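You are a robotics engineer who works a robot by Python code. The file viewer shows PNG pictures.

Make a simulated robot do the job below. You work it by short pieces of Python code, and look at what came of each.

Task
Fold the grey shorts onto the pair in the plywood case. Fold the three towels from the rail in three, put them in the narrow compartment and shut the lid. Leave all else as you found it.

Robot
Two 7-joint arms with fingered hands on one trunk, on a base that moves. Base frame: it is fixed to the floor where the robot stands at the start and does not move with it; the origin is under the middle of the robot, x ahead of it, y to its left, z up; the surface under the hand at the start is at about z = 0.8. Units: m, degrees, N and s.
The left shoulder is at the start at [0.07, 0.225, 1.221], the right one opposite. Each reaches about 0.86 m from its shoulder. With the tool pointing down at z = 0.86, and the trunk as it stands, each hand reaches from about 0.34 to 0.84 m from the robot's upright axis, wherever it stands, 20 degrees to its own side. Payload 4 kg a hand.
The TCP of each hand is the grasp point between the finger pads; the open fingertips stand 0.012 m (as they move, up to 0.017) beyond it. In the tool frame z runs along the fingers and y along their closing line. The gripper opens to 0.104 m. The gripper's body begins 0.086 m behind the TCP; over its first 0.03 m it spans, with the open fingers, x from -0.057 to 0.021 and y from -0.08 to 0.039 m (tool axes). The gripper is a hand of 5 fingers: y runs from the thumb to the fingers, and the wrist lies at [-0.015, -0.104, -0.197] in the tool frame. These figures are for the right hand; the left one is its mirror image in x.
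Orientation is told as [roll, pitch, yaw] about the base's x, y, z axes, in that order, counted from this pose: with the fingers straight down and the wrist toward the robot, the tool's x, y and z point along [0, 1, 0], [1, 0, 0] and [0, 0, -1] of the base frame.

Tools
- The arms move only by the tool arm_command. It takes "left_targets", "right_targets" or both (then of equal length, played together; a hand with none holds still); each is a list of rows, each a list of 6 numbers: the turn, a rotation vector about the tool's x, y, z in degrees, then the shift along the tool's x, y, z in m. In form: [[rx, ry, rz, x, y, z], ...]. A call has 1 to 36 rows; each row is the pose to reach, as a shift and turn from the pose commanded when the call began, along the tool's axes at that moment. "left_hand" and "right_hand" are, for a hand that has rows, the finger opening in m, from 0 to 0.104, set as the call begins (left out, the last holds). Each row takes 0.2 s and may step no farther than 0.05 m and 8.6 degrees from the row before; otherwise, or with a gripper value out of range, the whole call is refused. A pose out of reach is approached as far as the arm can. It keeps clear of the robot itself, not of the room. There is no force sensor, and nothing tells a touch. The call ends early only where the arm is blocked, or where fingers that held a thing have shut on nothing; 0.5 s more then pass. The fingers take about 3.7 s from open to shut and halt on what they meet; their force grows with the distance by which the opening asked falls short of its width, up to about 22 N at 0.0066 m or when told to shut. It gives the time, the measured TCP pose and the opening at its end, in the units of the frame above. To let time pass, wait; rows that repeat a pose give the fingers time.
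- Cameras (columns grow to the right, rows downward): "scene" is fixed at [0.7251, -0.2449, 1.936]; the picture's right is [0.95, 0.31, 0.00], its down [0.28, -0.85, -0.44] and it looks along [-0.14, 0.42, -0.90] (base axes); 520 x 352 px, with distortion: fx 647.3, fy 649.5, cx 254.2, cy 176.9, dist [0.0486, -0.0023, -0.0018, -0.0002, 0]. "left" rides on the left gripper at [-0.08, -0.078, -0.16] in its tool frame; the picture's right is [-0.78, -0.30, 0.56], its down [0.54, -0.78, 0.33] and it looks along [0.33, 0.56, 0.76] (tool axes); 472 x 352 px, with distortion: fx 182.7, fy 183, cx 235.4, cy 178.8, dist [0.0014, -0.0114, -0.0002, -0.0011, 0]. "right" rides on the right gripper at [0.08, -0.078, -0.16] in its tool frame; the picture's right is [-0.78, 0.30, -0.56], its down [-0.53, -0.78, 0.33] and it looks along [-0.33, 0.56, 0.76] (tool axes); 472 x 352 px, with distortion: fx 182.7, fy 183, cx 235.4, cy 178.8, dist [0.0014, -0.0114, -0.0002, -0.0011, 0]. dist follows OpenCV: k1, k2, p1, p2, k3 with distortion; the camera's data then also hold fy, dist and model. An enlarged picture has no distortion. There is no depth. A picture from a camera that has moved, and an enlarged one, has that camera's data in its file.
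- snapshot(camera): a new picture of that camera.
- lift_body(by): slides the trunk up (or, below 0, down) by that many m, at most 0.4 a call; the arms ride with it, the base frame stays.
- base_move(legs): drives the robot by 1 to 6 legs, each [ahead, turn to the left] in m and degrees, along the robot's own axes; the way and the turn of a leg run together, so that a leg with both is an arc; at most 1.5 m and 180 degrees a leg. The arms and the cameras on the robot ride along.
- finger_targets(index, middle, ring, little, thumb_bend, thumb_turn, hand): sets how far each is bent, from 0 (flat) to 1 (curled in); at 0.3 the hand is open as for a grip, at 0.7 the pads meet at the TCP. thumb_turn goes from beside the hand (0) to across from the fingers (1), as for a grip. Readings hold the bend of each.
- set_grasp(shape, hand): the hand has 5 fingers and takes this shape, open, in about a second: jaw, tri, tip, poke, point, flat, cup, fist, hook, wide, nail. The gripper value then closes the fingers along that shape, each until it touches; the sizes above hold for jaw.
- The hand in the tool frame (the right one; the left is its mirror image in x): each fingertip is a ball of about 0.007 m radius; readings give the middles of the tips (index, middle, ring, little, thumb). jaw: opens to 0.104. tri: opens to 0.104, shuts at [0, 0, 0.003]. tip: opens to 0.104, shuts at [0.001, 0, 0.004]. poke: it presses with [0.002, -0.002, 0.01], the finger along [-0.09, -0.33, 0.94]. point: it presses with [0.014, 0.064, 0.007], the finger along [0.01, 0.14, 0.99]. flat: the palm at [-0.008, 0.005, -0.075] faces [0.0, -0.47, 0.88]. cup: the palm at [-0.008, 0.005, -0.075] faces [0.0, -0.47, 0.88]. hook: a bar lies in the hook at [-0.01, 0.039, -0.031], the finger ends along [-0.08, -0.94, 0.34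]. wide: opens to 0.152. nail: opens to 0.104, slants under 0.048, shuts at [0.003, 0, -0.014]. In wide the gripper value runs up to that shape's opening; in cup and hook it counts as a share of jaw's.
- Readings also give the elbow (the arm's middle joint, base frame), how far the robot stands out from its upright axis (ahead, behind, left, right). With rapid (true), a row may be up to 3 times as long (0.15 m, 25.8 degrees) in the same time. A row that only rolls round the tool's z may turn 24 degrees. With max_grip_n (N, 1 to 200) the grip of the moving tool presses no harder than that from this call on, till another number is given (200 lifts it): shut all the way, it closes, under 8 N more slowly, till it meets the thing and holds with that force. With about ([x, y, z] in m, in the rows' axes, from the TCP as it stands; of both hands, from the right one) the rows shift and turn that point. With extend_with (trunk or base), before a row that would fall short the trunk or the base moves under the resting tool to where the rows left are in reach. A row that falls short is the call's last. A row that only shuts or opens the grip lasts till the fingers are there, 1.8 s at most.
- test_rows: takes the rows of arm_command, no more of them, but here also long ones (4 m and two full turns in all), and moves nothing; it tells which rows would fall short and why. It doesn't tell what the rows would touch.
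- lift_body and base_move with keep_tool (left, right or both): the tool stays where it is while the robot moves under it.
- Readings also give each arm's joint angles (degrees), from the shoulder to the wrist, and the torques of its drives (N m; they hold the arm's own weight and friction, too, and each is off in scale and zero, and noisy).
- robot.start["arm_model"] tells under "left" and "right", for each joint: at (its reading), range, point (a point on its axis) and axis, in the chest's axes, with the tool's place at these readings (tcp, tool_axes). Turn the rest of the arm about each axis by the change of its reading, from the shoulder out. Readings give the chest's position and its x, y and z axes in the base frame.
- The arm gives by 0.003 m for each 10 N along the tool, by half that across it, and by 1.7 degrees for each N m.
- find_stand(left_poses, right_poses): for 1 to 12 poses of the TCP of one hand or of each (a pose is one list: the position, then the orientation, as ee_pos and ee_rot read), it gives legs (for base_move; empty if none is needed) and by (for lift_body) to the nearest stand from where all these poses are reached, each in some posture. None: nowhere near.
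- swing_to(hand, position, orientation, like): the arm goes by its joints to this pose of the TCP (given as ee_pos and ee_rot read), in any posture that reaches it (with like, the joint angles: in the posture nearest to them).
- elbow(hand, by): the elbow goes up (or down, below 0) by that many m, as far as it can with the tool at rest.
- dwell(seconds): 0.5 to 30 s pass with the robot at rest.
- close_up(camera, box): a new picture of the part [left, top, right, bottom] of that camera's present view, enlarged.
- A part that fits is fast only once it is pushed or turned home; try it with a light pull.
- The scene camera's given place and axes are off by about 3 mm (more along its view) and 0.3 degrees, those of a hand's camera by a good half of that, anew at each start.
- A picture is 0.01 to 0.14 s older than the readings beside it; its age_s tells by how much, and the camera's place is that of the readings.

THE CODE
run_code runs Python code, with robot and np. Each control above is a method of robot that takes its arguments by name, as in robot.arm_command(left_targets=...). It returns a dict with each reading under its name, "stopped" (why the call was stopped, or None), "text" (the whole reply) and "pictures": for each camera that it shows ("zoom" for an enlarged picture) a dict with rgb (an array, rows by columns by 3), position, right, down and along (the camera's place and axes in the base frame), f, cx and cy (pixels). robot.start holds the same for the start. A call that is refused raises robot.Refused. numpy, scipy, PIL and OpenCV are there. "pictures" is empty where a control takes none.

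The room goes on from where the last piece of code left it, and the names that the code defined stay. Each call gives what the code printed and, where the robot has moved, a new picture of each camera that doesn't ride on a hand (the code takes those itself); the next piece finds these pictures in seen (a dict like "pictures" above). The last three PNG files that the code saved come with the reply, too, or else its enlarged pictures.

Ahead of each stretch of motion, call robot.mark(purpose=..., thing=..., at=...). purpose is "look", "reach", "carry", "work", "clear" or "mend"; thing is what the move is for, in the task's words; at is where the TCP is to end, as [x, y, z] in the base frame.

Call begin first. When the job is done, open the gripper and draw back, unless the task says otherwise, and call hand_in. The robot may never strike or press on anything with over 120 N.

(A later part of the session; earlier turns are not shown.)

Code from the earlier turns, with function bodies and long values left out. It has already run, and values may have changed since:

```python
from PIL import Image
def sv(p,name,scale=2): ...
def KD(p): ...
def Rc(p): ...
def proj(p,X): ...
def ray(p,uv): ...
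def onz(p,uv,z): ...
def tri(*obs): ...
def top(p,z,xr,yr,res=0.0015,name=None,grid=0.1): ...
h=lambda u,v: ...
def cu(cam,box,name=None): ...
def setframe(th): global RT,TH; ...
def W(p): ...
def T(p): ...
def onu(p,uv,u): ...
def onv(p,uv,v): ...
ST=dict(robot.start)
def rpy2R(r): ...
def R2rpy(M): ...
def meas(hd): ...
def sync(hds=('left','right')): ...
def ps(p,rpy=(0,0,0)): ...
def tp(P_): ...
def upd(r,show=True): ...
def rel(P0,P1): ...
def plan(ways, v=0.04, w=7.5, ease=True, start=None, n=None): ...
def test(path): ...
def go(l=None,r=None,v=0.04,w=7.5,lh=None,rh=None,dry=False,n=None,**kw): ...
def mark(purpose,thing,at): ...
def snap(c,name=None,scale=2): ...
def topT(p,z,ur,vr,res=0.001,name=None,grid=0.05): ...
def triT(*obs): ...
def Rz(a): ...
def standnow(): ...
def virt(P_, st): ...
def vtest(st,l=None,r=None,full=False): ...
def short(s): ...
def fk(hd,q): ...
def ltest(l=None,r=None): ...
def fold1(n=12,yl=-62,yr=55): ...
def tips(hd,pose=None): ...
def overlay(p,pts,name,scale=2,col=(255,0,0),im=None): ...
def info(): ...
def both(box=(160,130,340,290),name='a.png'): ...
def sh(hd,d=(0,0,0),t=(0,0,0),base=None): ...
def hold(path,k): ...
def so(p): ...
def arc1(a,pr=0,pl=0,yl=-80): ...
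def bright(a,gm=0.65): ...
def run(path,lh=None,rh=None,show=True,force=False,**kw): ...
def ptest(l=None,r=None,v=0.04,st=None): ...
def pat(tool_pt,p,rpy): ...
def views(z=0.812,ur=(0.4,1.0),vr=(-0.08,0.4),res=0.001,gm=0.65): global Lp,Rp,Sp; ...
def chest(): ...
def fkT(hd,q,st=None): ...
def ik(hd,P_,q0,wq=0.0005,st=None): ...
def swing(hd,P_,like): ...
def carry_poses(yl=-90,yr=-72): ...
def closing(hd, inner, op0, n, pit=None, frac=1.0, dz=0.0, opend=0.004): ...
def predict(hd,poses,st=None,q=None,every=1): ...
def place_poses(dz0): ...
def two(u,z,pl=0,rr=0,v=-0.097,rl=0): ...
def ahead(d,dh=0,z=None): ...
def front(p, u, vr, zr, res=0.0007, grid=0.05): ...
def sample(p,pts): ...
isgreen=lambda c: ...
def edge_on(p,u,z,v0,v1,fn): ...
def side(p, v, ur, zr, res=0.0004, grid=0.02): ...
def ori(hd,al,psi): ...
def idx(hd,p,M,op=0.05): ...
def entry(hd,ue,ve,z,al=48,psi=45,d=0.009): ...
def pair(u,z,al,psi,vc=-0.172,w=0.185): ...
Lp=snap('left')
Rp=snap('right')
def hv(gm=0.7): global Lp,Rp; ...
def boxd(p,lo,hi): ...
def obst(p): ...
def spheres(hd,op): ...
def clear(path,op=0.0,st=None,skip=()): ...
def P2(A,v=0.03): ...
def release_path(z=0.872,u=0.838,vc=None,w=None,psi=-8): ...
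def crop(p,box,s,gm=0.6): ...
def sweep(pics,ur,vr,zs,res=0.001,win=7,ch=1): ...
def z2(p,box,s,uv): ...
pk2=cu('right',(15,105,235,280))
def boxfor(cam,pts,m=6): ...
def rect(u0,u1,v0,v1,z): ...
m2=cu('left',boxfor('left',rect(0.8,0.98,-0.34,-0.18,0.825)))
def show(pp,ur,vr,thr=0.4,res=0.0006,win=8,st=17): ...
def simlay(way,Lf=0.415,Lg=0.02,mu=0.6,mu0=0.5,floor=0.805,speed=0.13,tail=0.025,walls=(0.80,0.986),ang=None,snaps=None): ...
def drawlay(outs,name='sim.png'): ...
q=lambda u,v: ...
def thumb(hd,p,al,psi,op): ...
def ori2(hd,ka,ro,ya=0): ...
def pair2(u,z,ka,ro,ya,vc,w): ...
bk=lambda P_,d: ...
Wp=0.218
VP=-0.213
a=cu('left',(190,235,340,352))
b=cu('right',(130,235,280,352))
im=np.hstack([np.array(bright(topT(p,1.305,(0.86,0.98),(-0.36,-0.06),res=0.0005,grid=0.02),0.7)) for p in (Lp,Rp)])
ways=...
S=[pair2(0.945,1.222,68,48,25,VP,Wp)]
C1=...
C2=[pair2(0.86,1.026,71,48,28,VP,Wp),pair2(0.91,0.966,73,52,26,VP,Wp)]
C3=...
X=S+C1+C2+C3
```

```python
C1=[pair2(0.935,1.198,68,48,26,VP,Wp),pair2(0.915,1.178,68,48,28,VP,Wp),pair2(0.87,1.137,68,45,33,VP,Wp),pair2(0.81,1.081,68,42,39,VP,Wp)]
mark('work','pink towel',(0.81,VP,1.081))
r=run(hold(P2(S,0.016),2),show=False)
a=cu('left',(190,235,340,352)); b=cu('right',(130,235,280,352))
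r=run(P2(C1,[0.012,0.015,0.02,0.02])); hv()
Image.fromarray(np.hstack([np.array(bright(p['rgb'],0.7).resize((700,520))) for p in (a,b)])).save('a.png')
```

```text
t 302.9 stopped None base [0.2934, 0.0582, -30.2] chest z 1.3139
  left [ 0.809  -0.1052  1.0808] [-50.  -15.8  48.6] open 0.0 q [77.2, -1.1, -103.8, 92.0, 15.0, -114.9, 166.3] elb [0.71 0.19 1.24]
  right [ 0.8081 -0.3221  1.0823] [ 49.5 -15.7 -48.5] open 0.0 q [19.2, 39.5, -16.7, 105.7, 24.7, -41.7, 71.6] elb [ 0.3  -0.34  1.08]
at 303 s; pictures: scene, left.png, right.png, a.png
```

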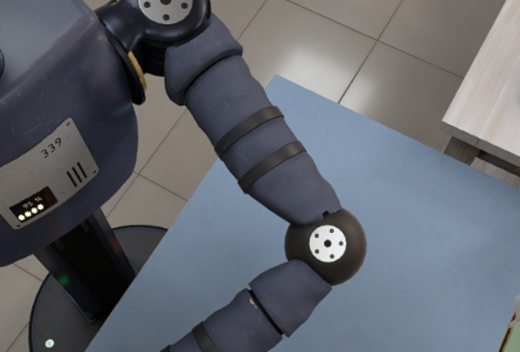

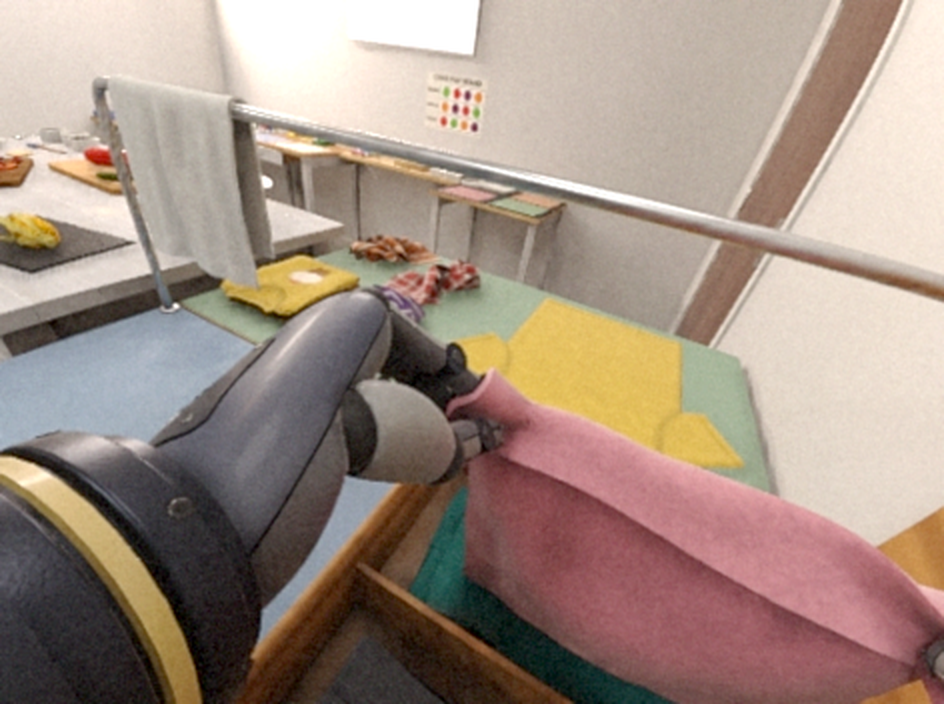

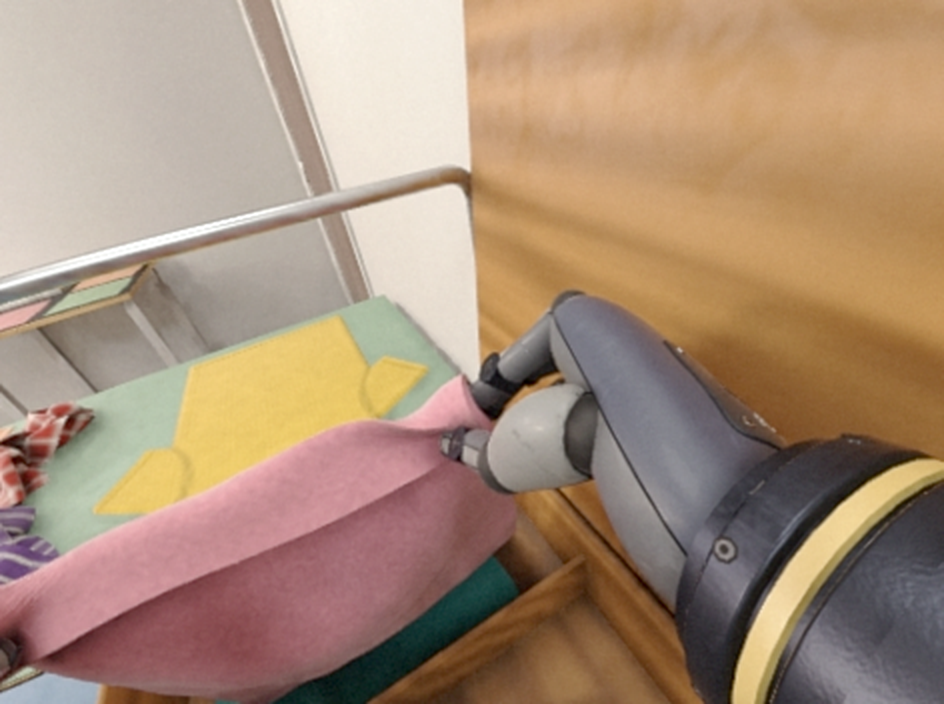

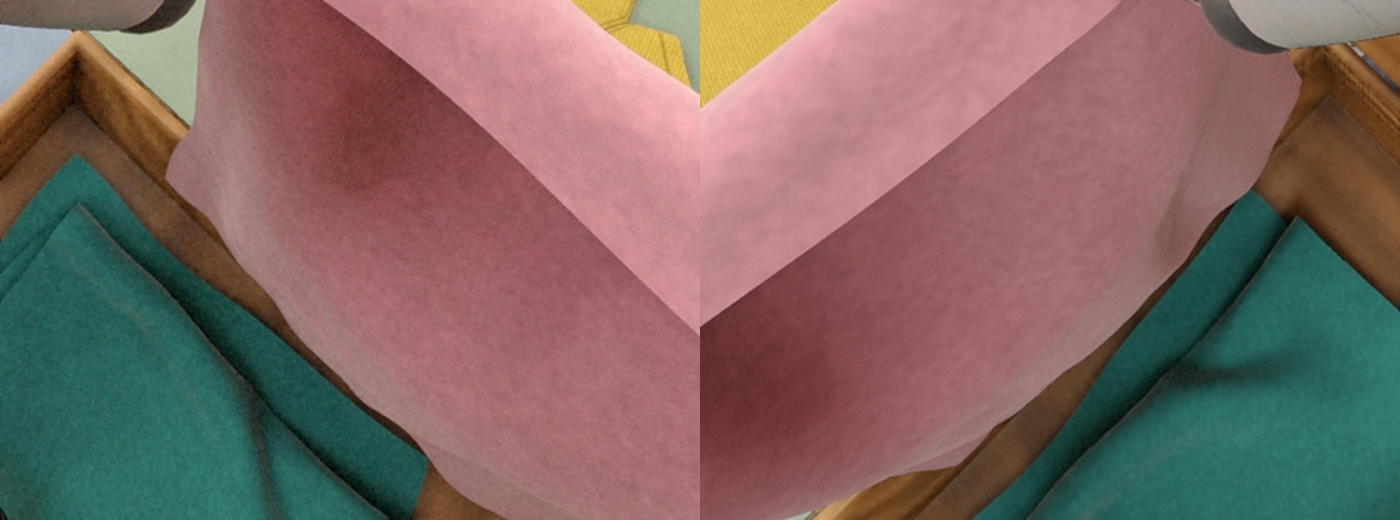

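```python
im0=np.hstack([np.array(bright(topT(p,0.84,(0.78,0.92),(-0.42,0.0),res=0.0007),0.7)) for p in (Lp,Rp)])
C2=[pair2(0.86,1.026,70,47,33,VP,Wp),pair2(0.91,0.966,73,53,27,VP,Wp)]
mark('work','pink towel',(0.937,VP,0.928))
r=run(P2(C2,0.02)); hv()
im=np.hstack([np.array(bright(topT(p,0.84,(0.78,1.0),(-0.42,0.0),res=0.0007),0.7)) for p in (Lp,Rp)]); Image.fromarray(np.vstack([im0,im])).save('t2.png')
```

```text
t 305.8 stopped None base [0.2934, 0.0582, -30.2] chest z 1.3122
  left [ 0.9096 -0.1046  0.9657] [-40.   -3.8  58.7] open 0.0 q [63.0, -5.8, -87.5, 56.1, 10.9, -93.5, 156.7] elb [0.67 0.17 1.16]
  right [ 0.909  -0.321   0.9664] [ 39.7  -3.7 -58.8] open 0.0 q [34.8, 18.8, -23.4, 73.3, 8.9, -48.3, 74.9] elb [ 0.43 -0.27  1.06]
at 306 s; pictures: scene, left.png, right.png, t2.png
```

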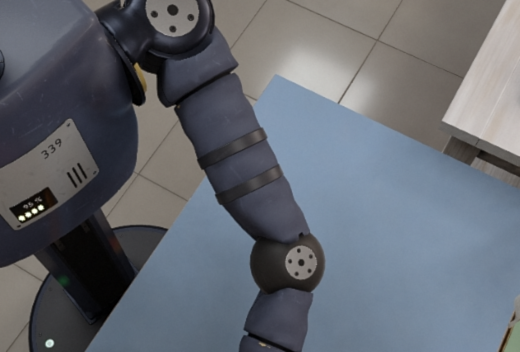

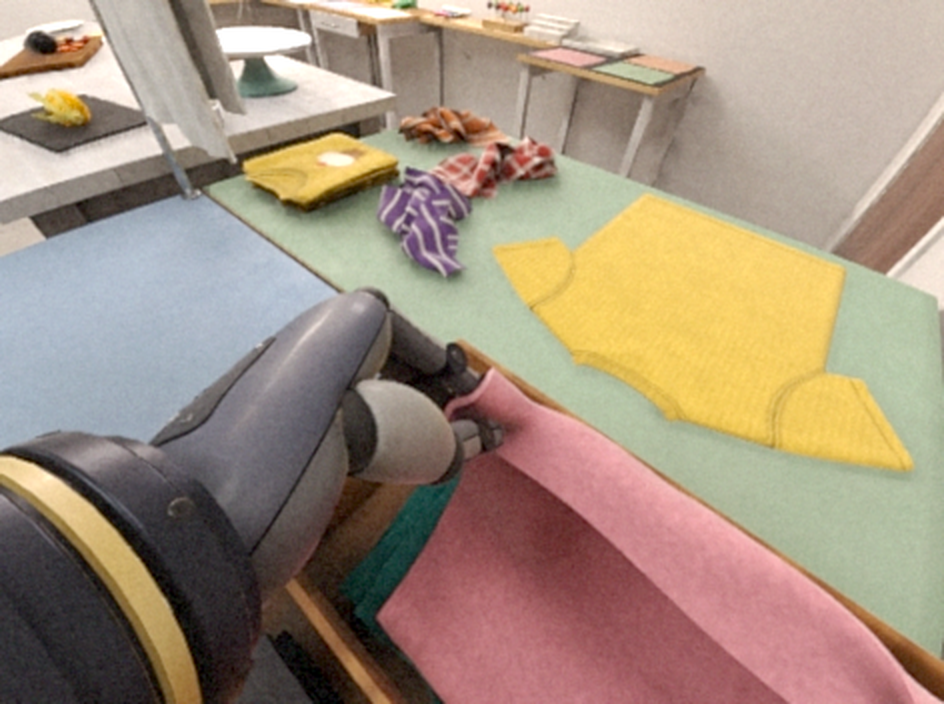

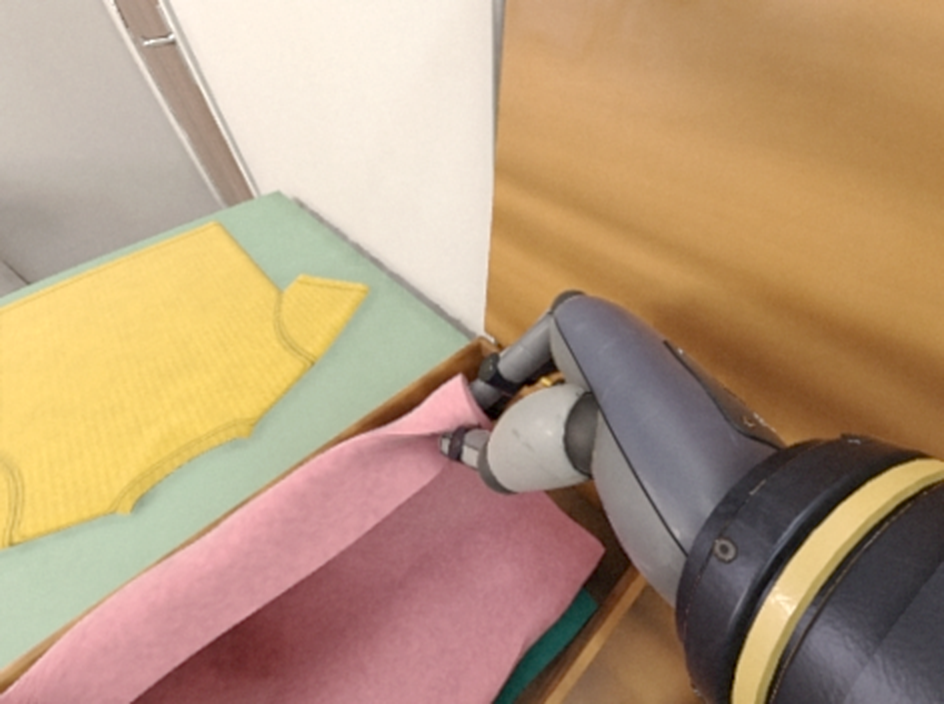

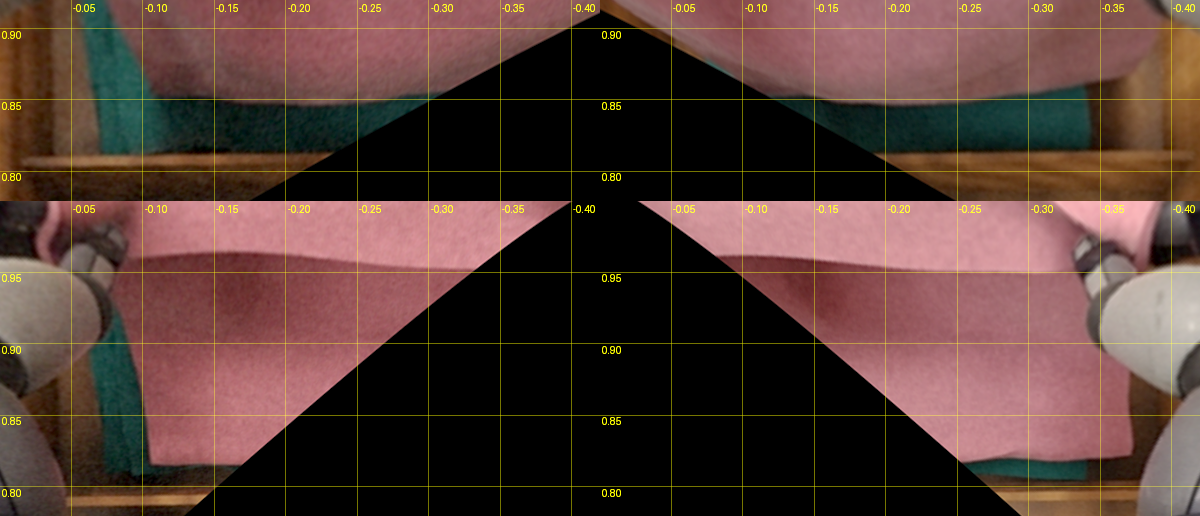

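```python
VP=-0.219
C3=[pair2(0.938,0.93,76,58,22,VP,Wp),pair2(0.917,0.897,78,68,20,VP,Wp),pair2(0.88,0.882,78,78,18,VP,Wp),pair2(0.851,0.879,78,87,16,VP,Wp)]
pa=P2(C3,0.016); clear(pa)
mark('work','pink towel',(0.851,VP,0.879))
r=run(pa); hv()
im=np.hstack([np.array(bright(topT(p,0.845,(0.78,1.0),(-0.42,0.0),res=0.0007),0.7)) for p in (Lp,Rp)]); Image.fromarray(im).save('t2.png')
```

```text
left 11 rows; ik err 0.068; j6 -91..-77; elbow end [0.62 0.08 1.19] {'hand left wall': (0.018, 7, 14), 'hand divider': (0.005, 10, 12)}
right 11 rows; ik err 0.000; j6 -78..-47; elbow end [ 0.49 -0.24  1.1 ] {'hand right wall': (0.012, 7, 14), 'hand divider': (0.005, 10, 12), 'hand lid': (0.019, 2, 15)}
Traceback (most recent call last):
  File "code166", line 5, in <module>
    r=run(pa); hv()
  File "code34", line 7, in run
    if s!='OK' and not force: raise RuntimeError('not run: '+s)
                              ^^^^^^^^^^^^^^^^^^^^^^^^^^^^^^^^^
RuntimeError: not run: l: rows 4, 5, 6, 7, 8, 9, 10,  the arm would meet the robot's body 0.004
at 306 s; pictures: scene
```

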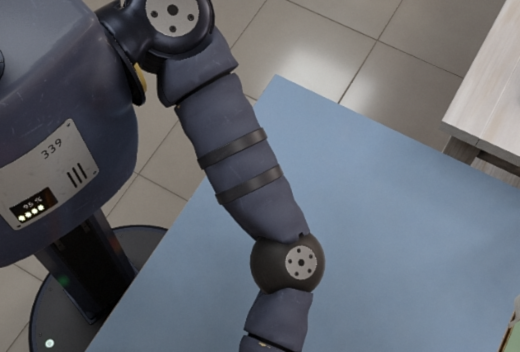

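```python
def pair3(u,z,kl,kr,ro,ya,vc,w): return ps((u,vc+w/2,z),ori2('left',kl,ro,ya)),ps((u,vc-w/2,z),ori2('right',kr,ro,ya))
C3=[pair3(0.938,0.93,70,76,58,22,VP,Wp),pair3(0.917,0.897,69,78,68,20,VP,Wp),pair3(0.88,0.882,69,78,78,18,VP,Wp),pair3(0.851,0.879,69,78,87,16,VP,Wp)]
pa=P2(C3,0.016); clear(pa)
r=run(pa); hv()
im=np.hstack([np.array(bright(topT(p,0.845,(0.78,1.0),(-0.42,0.0),res=0.0007),0.7)) for p in (Lp,Rp)]); Image.fromarray(im).save('t2.png')
```

```text
left 11 rows; ik err 0.000; j6 -91..-79; elbow end [0.65 0.14 1.16] {'hand left wall': (0.012, 5, 14), 'hand divider': (0.005, 10, 12)}
right 11 rows; ik err 0.000; j6 -78..-47; elbow end [ 0.49 -0.24  1.1 ] {'hand right wall': (0.012, 7, 14), 'hand divider': (0.005, 10, 12), 'hand lid': (0.019, 2, 15)}
t 308.8 stopped None base [0.2934, 0.0582, -30.2] chest z 1.3132
  left [ 0.851  -0.1108  0.8791] [-9.5 19.1 71.7] open 0.0 q [63.3, -11.9, -80.5, 34.9, 44.8, -85.8, 144.8] elb [0.66 0.14 1.17]
  right [ 0.8492 -0.3269  0.88  ] [  6.3  10.6 -73.5] open 0.0 q [45.4, 11.1, -28.2, 53.1, 3.8, -78.4, 74.7] elb [ 0.49 -0.25  1.1 ]
at 309 s; pictures: scene, left.png, right.png, t2.png
```

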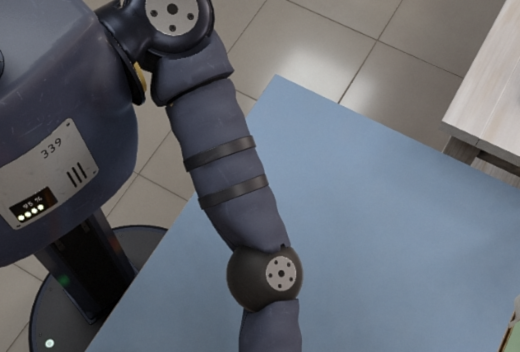

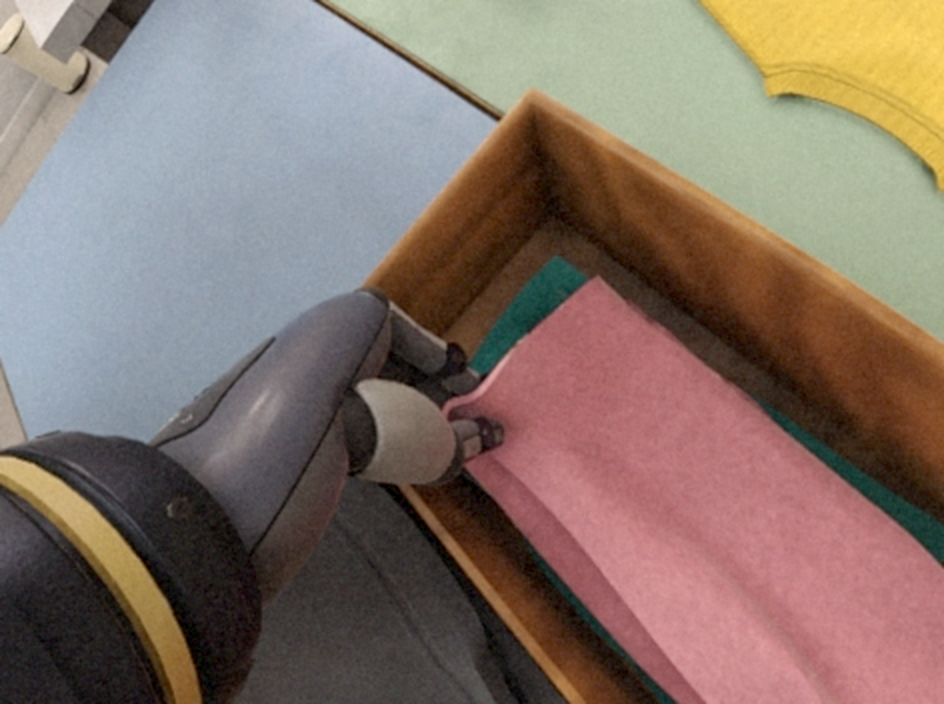

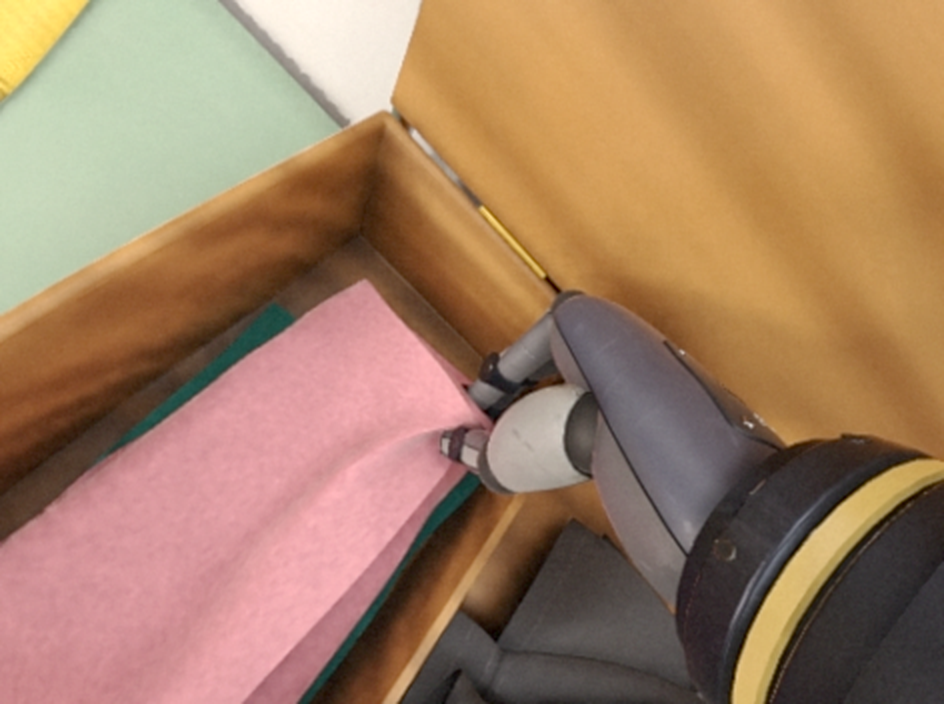

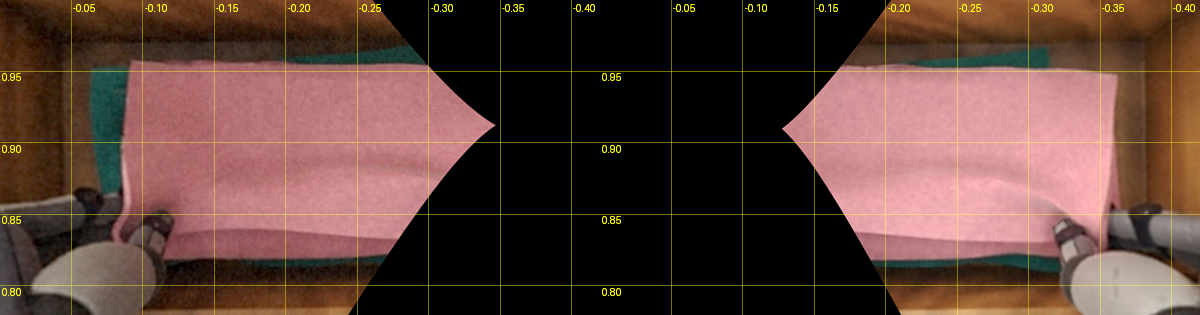

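```python
X=[pair3(0.853,0.88,71,79,87,16,VP,Wp)]
pa=plan({'left':[X[0][0]],'right':[X[0][1]]},n=5); clear(pa,0.028)
mark('clear','pink towel',(0.86,VP,0.96))
r=run(pa,lh=0.028,rh=0.028,show=False)
X=[pair3(0.856,0.905,72,80,87,16,VP,Wp+0.006)]
r=run(P2(X,0.012)); hv()
```

```text
left 5 rows; ik err 0.000; j6 -86..-86; elbow end [0.65 0.12 1.18] {'hand left wall': (0.009, 0, 14), 'hand divider': (0.01, 0, 12)}
right 5 rows; ik err 0.000; j6 -78..-78; elbow end [ 0.49 -0.24  1.1 ] {'hand right wall': (0.008, 0, 14), 'hand divider': (0.01, 1, 12), 'hand lid': (0.017, 0, 14)}
t 313.0 stopped None base [0.2934, 0.0582, -30.2] chest z 1.3132
  left [ 0.856  -0.1068  0.9048] [-8.1 16.3 72.5] open 0.0275 q [65.9, -13.0, -79.5, 33.7, 45.0, -90.5, 143.2] elb [0.66 0.13 1.19]
  right [ 0.8544 -0.3307  0.905 ] [  5.6   9.  -73.6] open 0.0292 q [47.0, 11.2, -28.5, 54.9, 2.7, -81.6, 74.2] elb [ 0.49 -0.25  1.1 ]
at 313 s; pictures: scene, left.png, right.png
```

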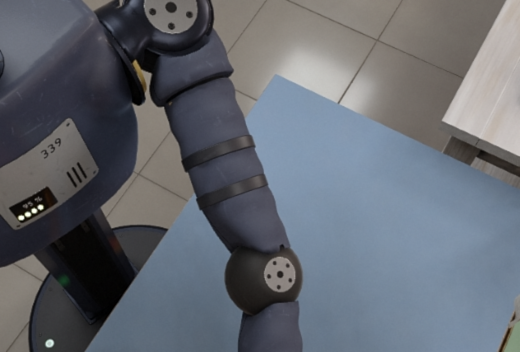

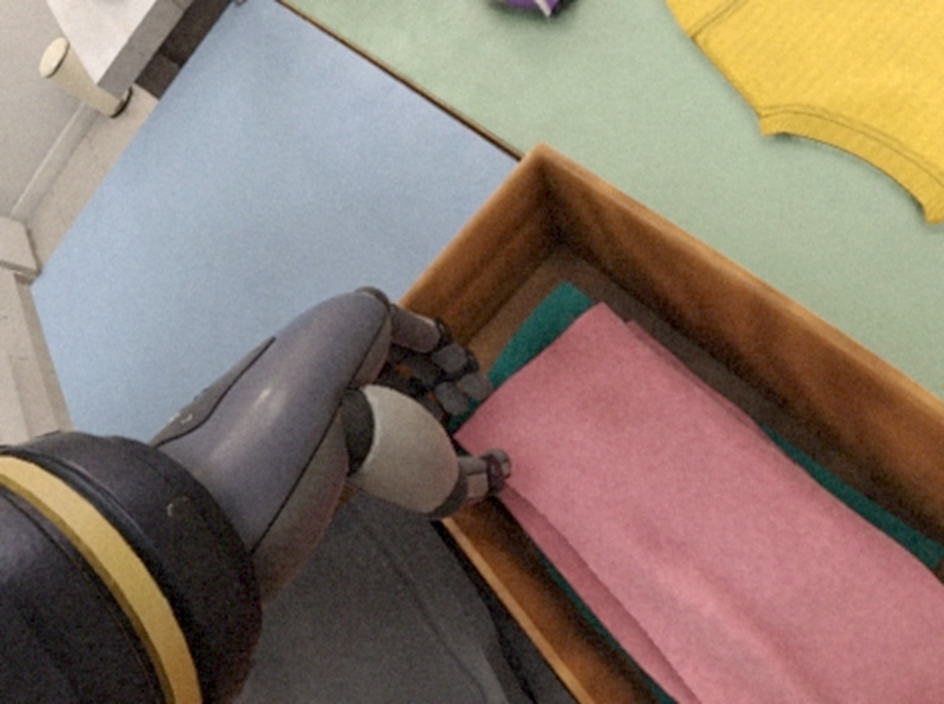

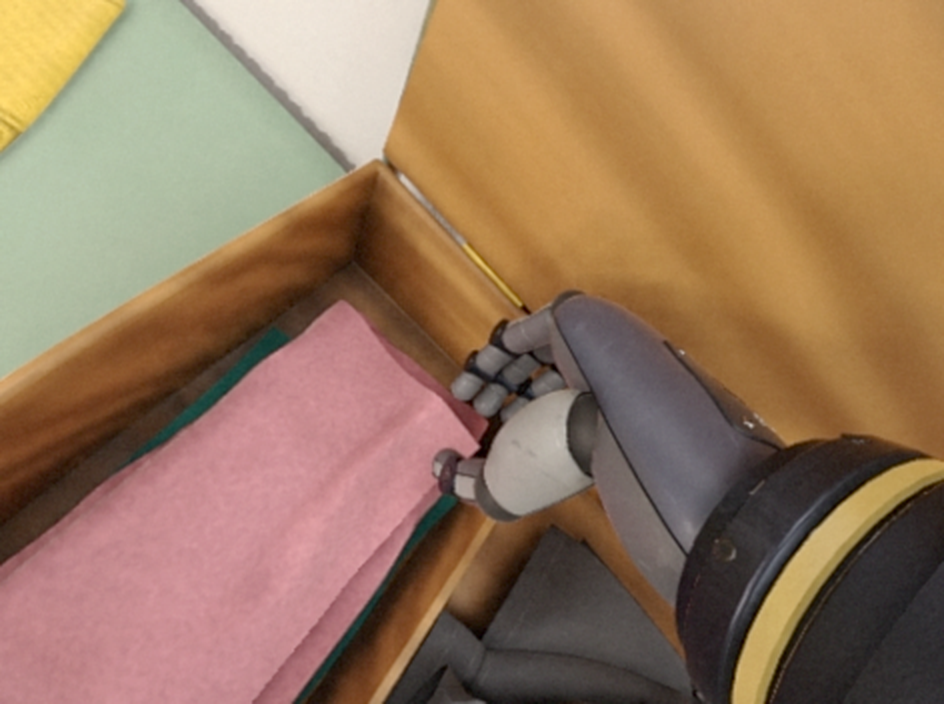

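```python
ref1=cu('left',(245,50,295,100)); ref2=cu('right',(168,58,218,108))
Image.fromarray(np.hstack([np.array(bright(p['rgb'],0.7).resize((708,526))) for p in (ref1,ref2)])).save('a.png')
pl=cu('left',boxfor('left',rect(0.82,0.96,-0.26,-0.12,0.845),2)); 
st=(standnow()[0],standnow()[1],standnow()[2]+33,standnow()[3])
gL,gR=pair2(0.992,0.966,52,33,0,0.445,0.198)
Q=[(bk(gL,0.085),bk(gR,0.085)),(gL,gR),pair2(0.905,1.04,52,29,0,0.445,0.216),pair2(0.875,1.2,52,18,5,0.44,Wp),pair2(0.865,1.40,52,8,10,0.43,Wp),pair2(0.845,1.53,52,5,10,0.40,Wp)]
print(short(vtest(st,[q_[0] for q_ in Q],[q_[1] for q_ in Q])))
predict('left',[q_[0] for q_ in Q],st=st,q=[20,66,-45,111,2,-54,171]); predict('right',[q_[1] for q_ in Q],st=st,q=[33,-2,-39,77,-3,-52,117])
print({k:v for k,v in ST.items() if 'stand' in k or 'out' in k})
```

```text
OK
   l [0.94 0.6  1.  ] elb [0.44 0.59 1.14] wr [0.74 0.63 1.11] [ 47.  37. -44.  60.  64. -30.  78.] e0.005
   l [0.99 0.54 0.97] elb [0.5  0.53 1.14] wr [0.8  0.58 1.07] [ 53.  23. -46.  41.  65. -25.  71.] e0.001
   l [0.91 0.55 1.04] elb [0.4  0.59 1.12] wr [0.71 0.59 1.13] [ 37.  40. -34.  80.  47. -35.  94.] e0.001
   l [0.88 0.55 1.2 ] elb [0.37 0.62 1.14] wr [0.66 0.59 1.24] [ 37.  48. -25.  98.  44. -37. 100.] e0.000
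   l [0.86 0.54 1.4 ] elb [0.41 0.64 1.2 ] wr [0.65 0.58 1.4 ] [ 55.  47. -23. 102.  47. -46.  99.] e0.000
   l [0.84 0.51 1.53] elb [0.46 0.63 1.26] wr [0.63 0.55 1.52] [ 74.  43. -24. 100.  48. -59. 101.] e0.000
   r [0.94 0.29 1.  ] elb [0.56 0.01 1.04] wr [0.74 0.25 1.11] [ 30.  -7. -36.  78. -32. -70. 144.] e0.001
   r [0.99 0.35 0.97] elb [0.6  0.07 1.1 ] wr [0.8  0.31 1.07] [ 44. -15. -36.  45. -35. -56. 156.] e0.001
   r [0.91 0.34 1.04] elb [0.55 0.04 1.05] wr [0.71 0.3  1.13] [ 31. -12. -40.  79. -38. -75. 147.] e0.000
   r [0.88 0.33 1.2 ] elb [0.57 0.05 1.07] wr [0.66 0.29 1.24] [ 37. -12. -44.  96. -44. -85. 134.] e0.000
   r [0.87 0.32 1.4 ] elb [0.63 0.09 1.15] wr [0.65 0.28 1.4 ] [ 56. -16. -40. 100. -42. -91. 117.] e0.000
   r [0.85 0.29 1.53] elb [0.66 0.11 1.24] wr [0.63 0.25 1.52] [ 73. -19. -31.  99. -37. -98. 107.] e0.000
{'stands out': [0.73, 0.27, 0.31, 0.35], "right joints allow a turn about the tool's z of": [30.0, -110.0], "left joints allow a turn about the tool's z of": [200.0, -10.0], 'left hand out of reach, approached as far as the arm can': 'row 8 (row 8: joint 4 at its end (1 is at the shoulder); short by 0.01 m and 1.0 degrees)', 'right hand out of reach, approached as far as the arm can': 'row 1'}
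at 313 s; pictures: scene, a.png
```

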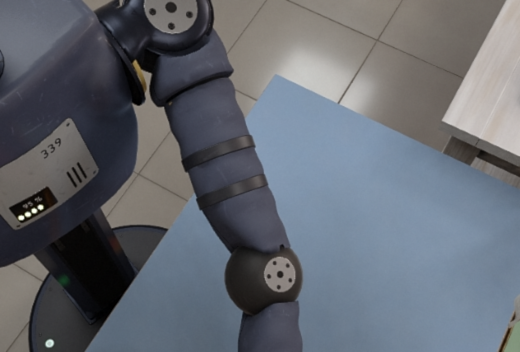

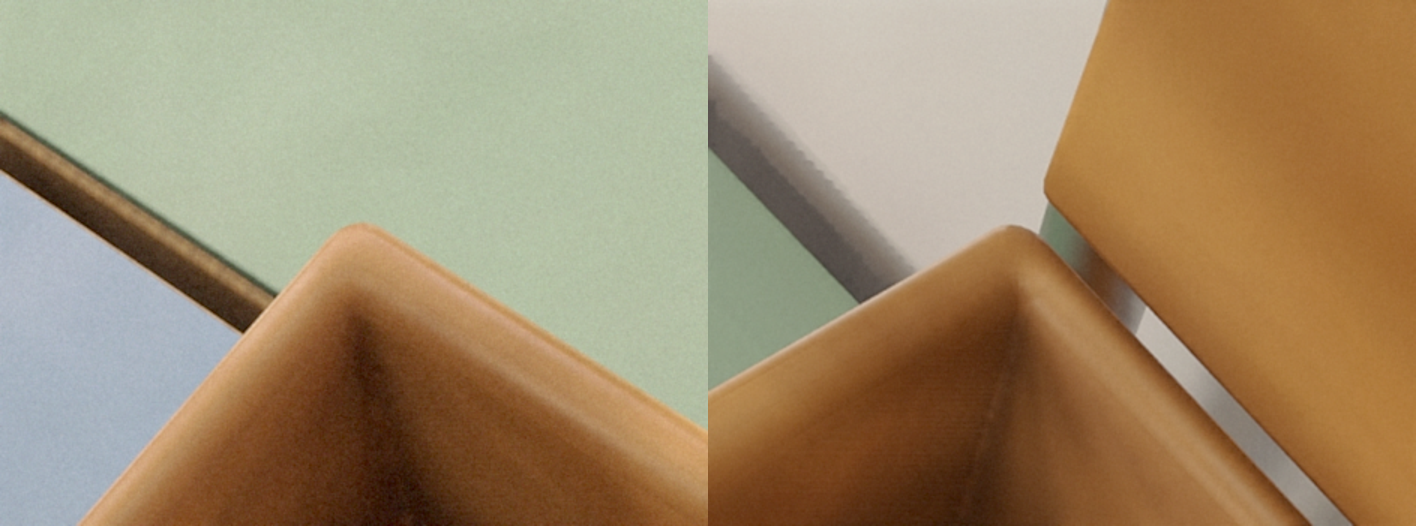

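```python
REF=[T(onz(ref1,np.array([q(357,218)]),0.907))[0],T(onz(ref2,np.array([q(304,220)]),0.907))[0]]; print(REF)
tL=virt(ps((0.82,0.53,1.03),ori2('left',52,33)),st); tR=virt(ps((0.89,0.26,1.03),ori2('right',52,33)),st); print(tp(tL),tp(tR))
mL,mR=pair3(0.865,0.975,70,78,75,16,VP+0.012,Wp+0.02)
mark('reach','grey towel',(0.87,0.43,1.03))
pa=plan({'left':[mL,tL],'right':[mR,tR]},0.035); clear(pa,0.05)
k=int(np.argmin([np.linalg.norm(p[0]-mL[0]) for p in pa['left']]))+1
r=run({hd:x[:k] for hd,x in pa.items()},lh=0.05,rh=0.05,show=False)
s1=cu('left',boxfor('left',rect(0.81,0.97,-0.27,-0.10,0.845),2)); s2=cu('right',boxfor('right',rect(0.81,0.97,-0.36,-0.17,0.845),2))
r=run({hd:x[k:] for hd,x in pa.items()})
hv(); 
zs=np.arange(0.81,0.885,0.0005); show([s1,s2],(0.81,0.97),(-0.29,-0.15),thr=0.35,st=17,win=8)
```

```text
[array([ 0.9914, -0.018 ,  0.907 ]), array([ 0.9937, -0.4079,  0.907 ])]
(array([0.9559, 0.1666, 1.03  ]), array([-62.8994,  19.5916,  23.7655])) (array([ 0.8676, -0.098 ,  1.03  ]), array([ 62.8994,  19.5916, -89.7655]))
left 11 rows; ik err 0.000; j6 -99..-26; elbow end [0.63 0.54 1.23] {'hand left wall': (0.023, 0, 9)}
right 11 rows; ik err 0.000; j6 -84..-75; elbow end [ 0.41 -0.1   1.01] {'hand right wall': (0.027, 0, 9), 'hand lid': (0.015, 0, 14)}
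t 316.5 stopped None base [0.2934, 0.0582, -30.2] chest z 1.313
  left [0.9547 0.1655 1.0304] [-62.8  19.5  23.6] open 0.0483 q [60.1, 64.1, -83.1, 100.6, 26.0, -25.4, 147.2] elb [0.64 0.54 1.23]
  right [ 0.8671 -0.0979  1.03  ] [ 62.8  19.7 -89.8] open 0.049 q [29.6, 3.6, -46.0, 95.9, -24.6, -83.6, 147.8] elb [ 0.44 -0.18  1.03]
      -0.15 -0.16 -0.18 -0.19 -0.20 -0.21 -0.22 -0.23 -0.24 -0.25 -0.26 -0.27 -0.28 -0.29
0.965    47    47    48     .     .     .     .     .     .     .     .     .    10    10
0.955    51    58     .     .     .    53     .     .     .     .     .     .     .     .
0.945    84    80     .     .     .    84    84     .     .     .     .     .     .     .
0.935     .     .     .    55     .     .     .     .     .     .     .     .     .     .
0.924     .    37     .     .     .     .     .     .    39     .     .     .     .    40
0.914     .     .     .     .     .     .     .    38    41    40    41     .     .     .
0.904     .    50     .     .    78     .     .     .     .     .    39    38     .     .
0.894     .    49    31     .    30     .     .     .     .     .     .     .     .    36
0.884    30    31     .    30    31     .     .     .    10    33    71    83    78    64
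0.873     .    30    30    30     .     .     .     .     .    10    45    42    84    72
0.863    28    30     .    33    35    36    37    40    41    41    43    11    38     .
0.853     .    30     .     .     .     .     .     .     .     .     .     .    34    33
0.843     .     .     .     .    84     .     .     .     .    84     .     .     .     .
0.833    10    12    15    51    68    72    47    16    82    66    65    55     .     .
0.822    10    10    10     .    84    84     .     .     .     .     .    27    24    20
0.812    11    10    10    10    61    10    10    10    10    10    10    10    10    10
at 316 s; pictures: scene, left.png, right.png
```

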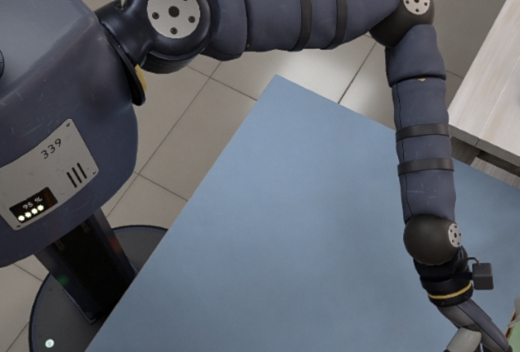

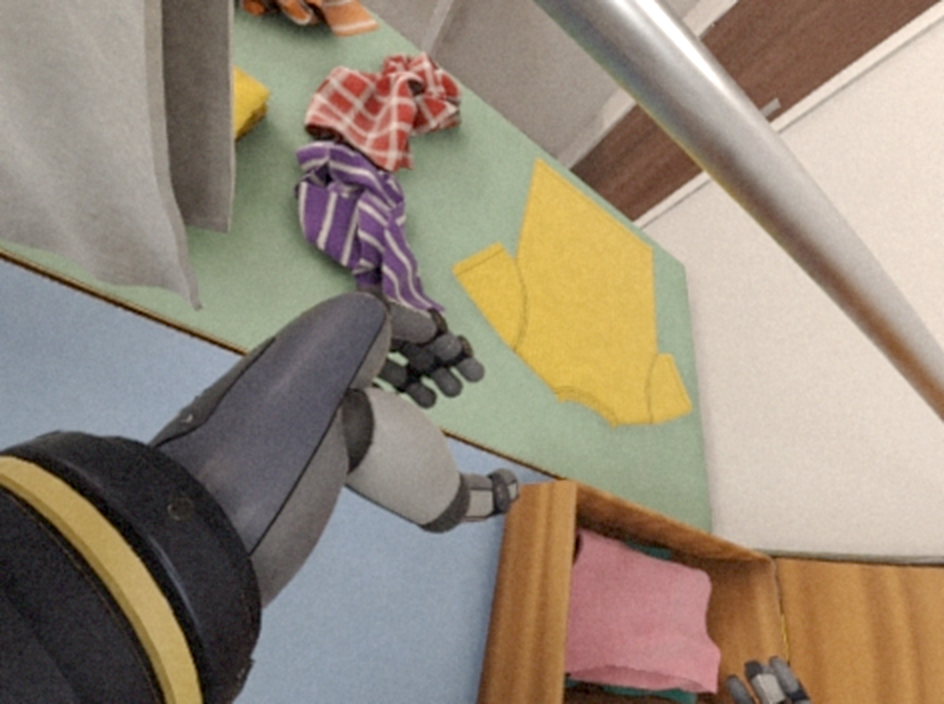

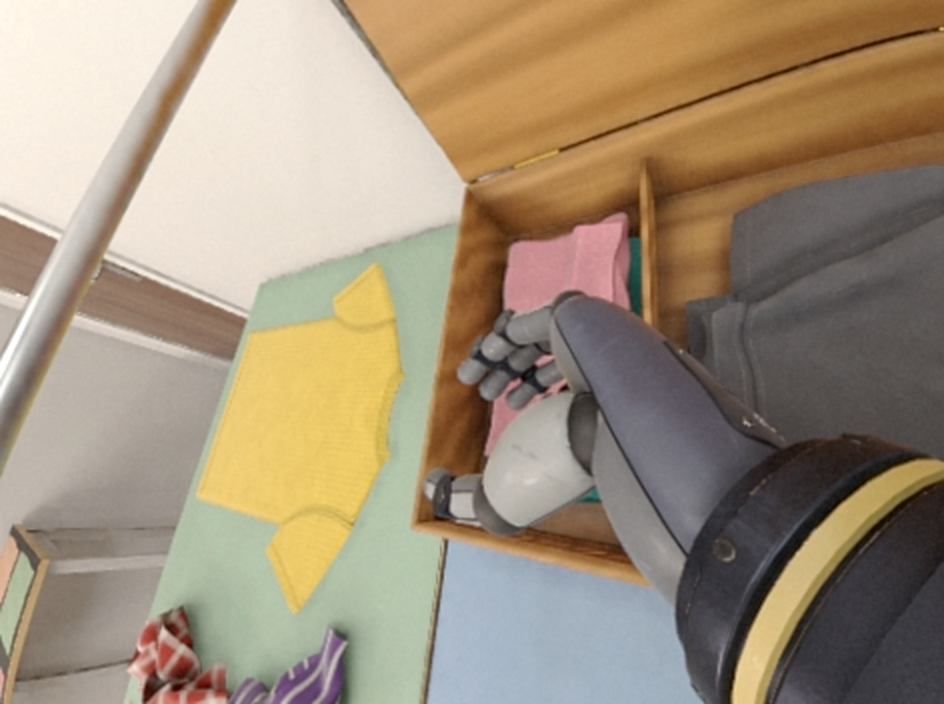

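```python
a=cu('left',(262,245,382,352)); bright(a['rgb'],0.6).resize((944,704),Image.BICUBIC).save('a.png')
b=cu('right',(240,95,330,165)); bright(b['rgb'],0.6).resize((944,704),Image.BICUBIC).save('b.png')
gy=cu('left',(0,0,140,170))
X0=standnow(); print(X0)
r=robot.base_move(legs=[[0,33]]); upd(r); print(standnow()); sync()
```

```text
(np.float64(0.274492583325655), np.float64(0.11884705170599882), np.float64(-18.008610246551324), 1.313)
t 318.6 stopped None base [0.291, 0.0564, 2.1] chest z 1.313
  left [0.8234 0.524  1.03  ] [-62.7  19.5  56.6] open 0.0483 q [59.8, 64.0, -82.6, 100.7, 25.6, -26.1, 147.7] elb [0.35 0.67 1.23]
  right [0.8911 0.2534 1.0296] [ 62.8  19.6 -57.3] open 0.049 q [29.6, 3.7, -45.8, 95.9, -24.5, -83.5, 147.6] elb [ 0.57 -0.05  1.03]
(np.float64(0.27252682922779164), np.float64(0.11658081896712721), np.float64(14.291389753448675), 1.313)
at 319 s; pictures: scene, a.png, b.png
```

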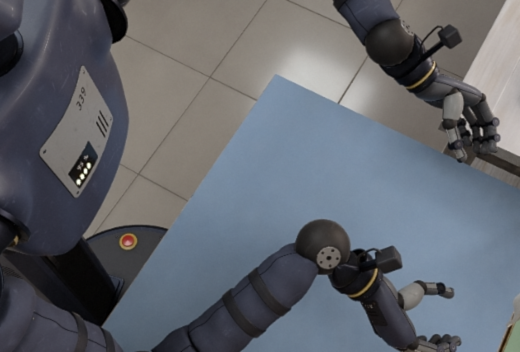

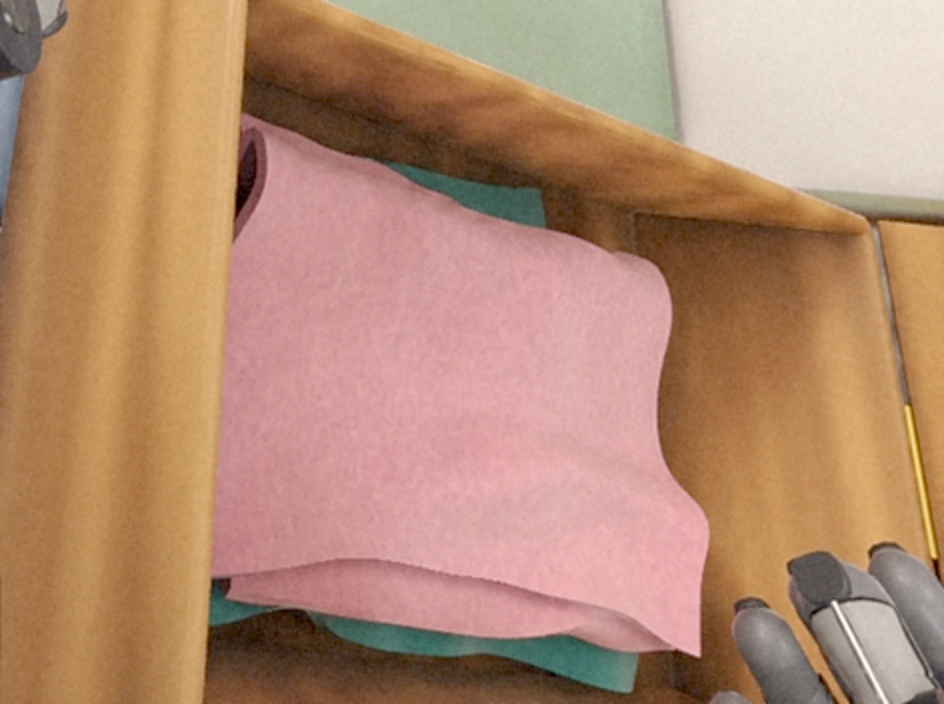

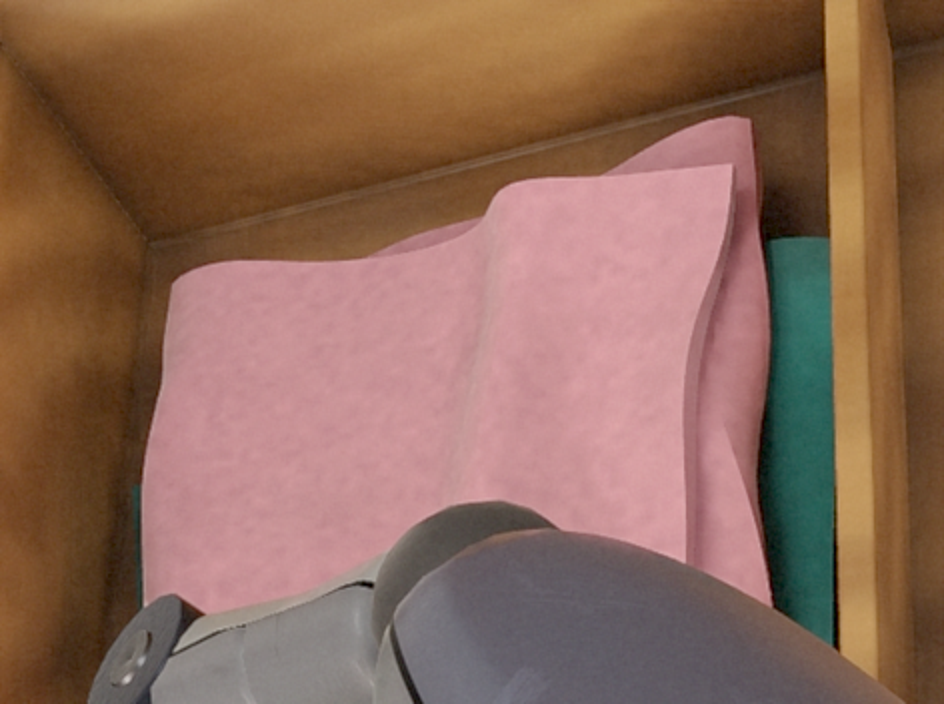

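```python
hv(); gL0,gR0=Lp,Rp
im=np.hstack([np.array(bright(topT(p,0.945,(0.9,1.08),(0.27,0.67),res=0.0006),0.9)) for p in (Lp,Rp)]); Image.fromarray(im).save('t2.png')
```

```text
at 319 s; pictures: left.png, right.png, t2.png
```

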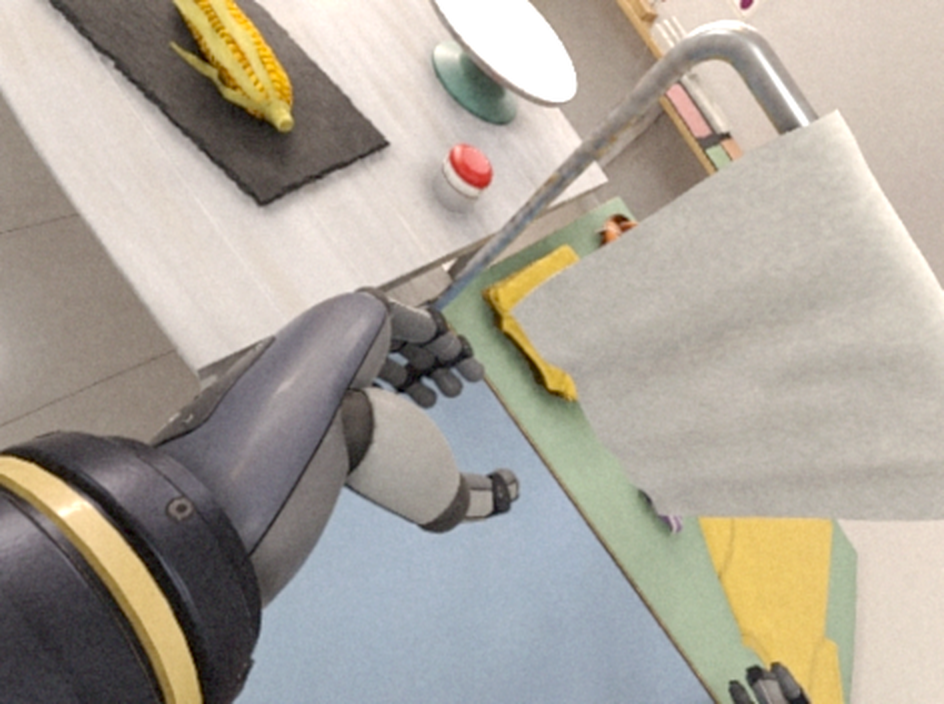

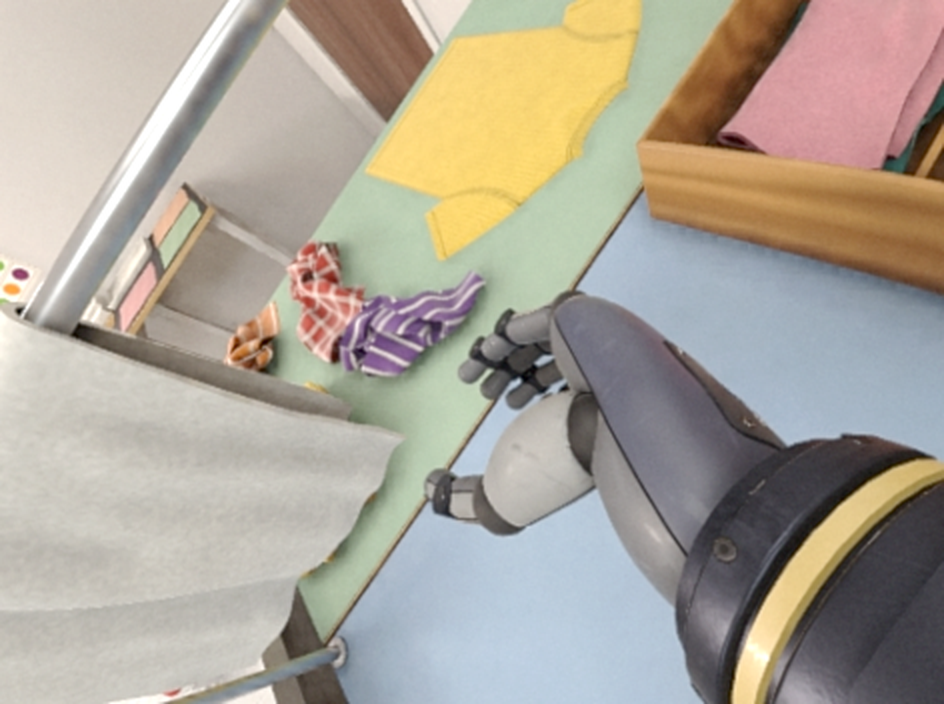

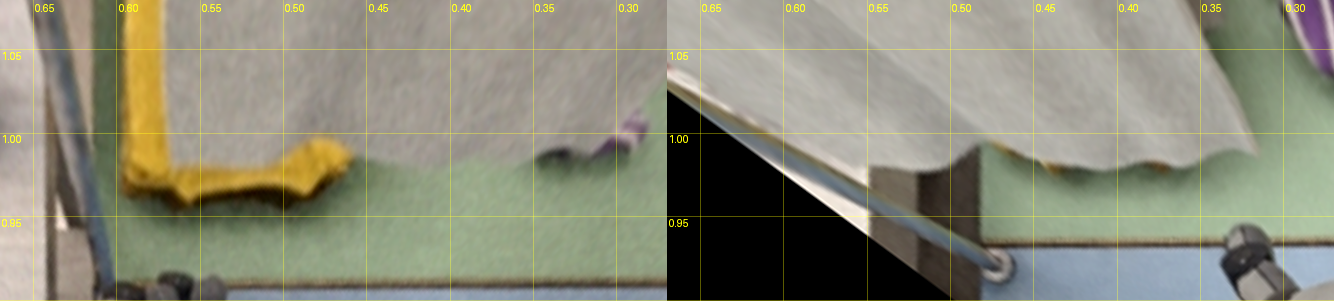

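```python
cl=triT((Lp,h(509,313)),(Rp,h(262,656))); cr=triT((Rp,h(404,437)),(Lp,h(660,515))); print(cl,cr)
print('post foot',T(onz(Rp,np.array([h(336,652)]),0.805)),'post',onu(Lp,np.array([h(560,180),h(480,262),h(660,75)]),1.006))
print('case corner',T(onz(Rp,np.array([h(637,142)]),0.907)))
gL=ps((0.985,0.548,0.967),ori2('left',52,33)); gR=ps((0.995,0.340,0.967),ori2('right',52,33))
preL,preR=bk(gL,0.085),bk(gR,0.085)
pa=plan({'left':[preL,gL],'right':[preR,gR]},0.03); clear(pa,0.05); print(ptest([preL,gL],[preR,gR]))
```

```text
(array([0.99  , 0.566 , 0.9322]), [array([-0.4,  0.4]), array([-0.6, -0.2])]) (array([0.9864, 0.3152, 0.9475]), [array([0., 0.]), array([-0., -0.])])
post foot [[0.9966 0.6177 0.805 ]] post [[1.006  0.6271 1.0459]
 [1.006  0.6271 0.9266]
 [1.006  0.6282 1.1332]]
case corner [[ 0.991 -0.03   0.907]]
left 9 rows; ik err 0.001; j6 -23..4; elbow end [0.53 0.56 1.24] {'hand post': (0.013, 7, 1)}
right 9 rows; ik err 0.000; j6 -83..-58; elbow end [0.61 0.06 1.1 ] {}
OK
at 319 s; pictures: scene
```

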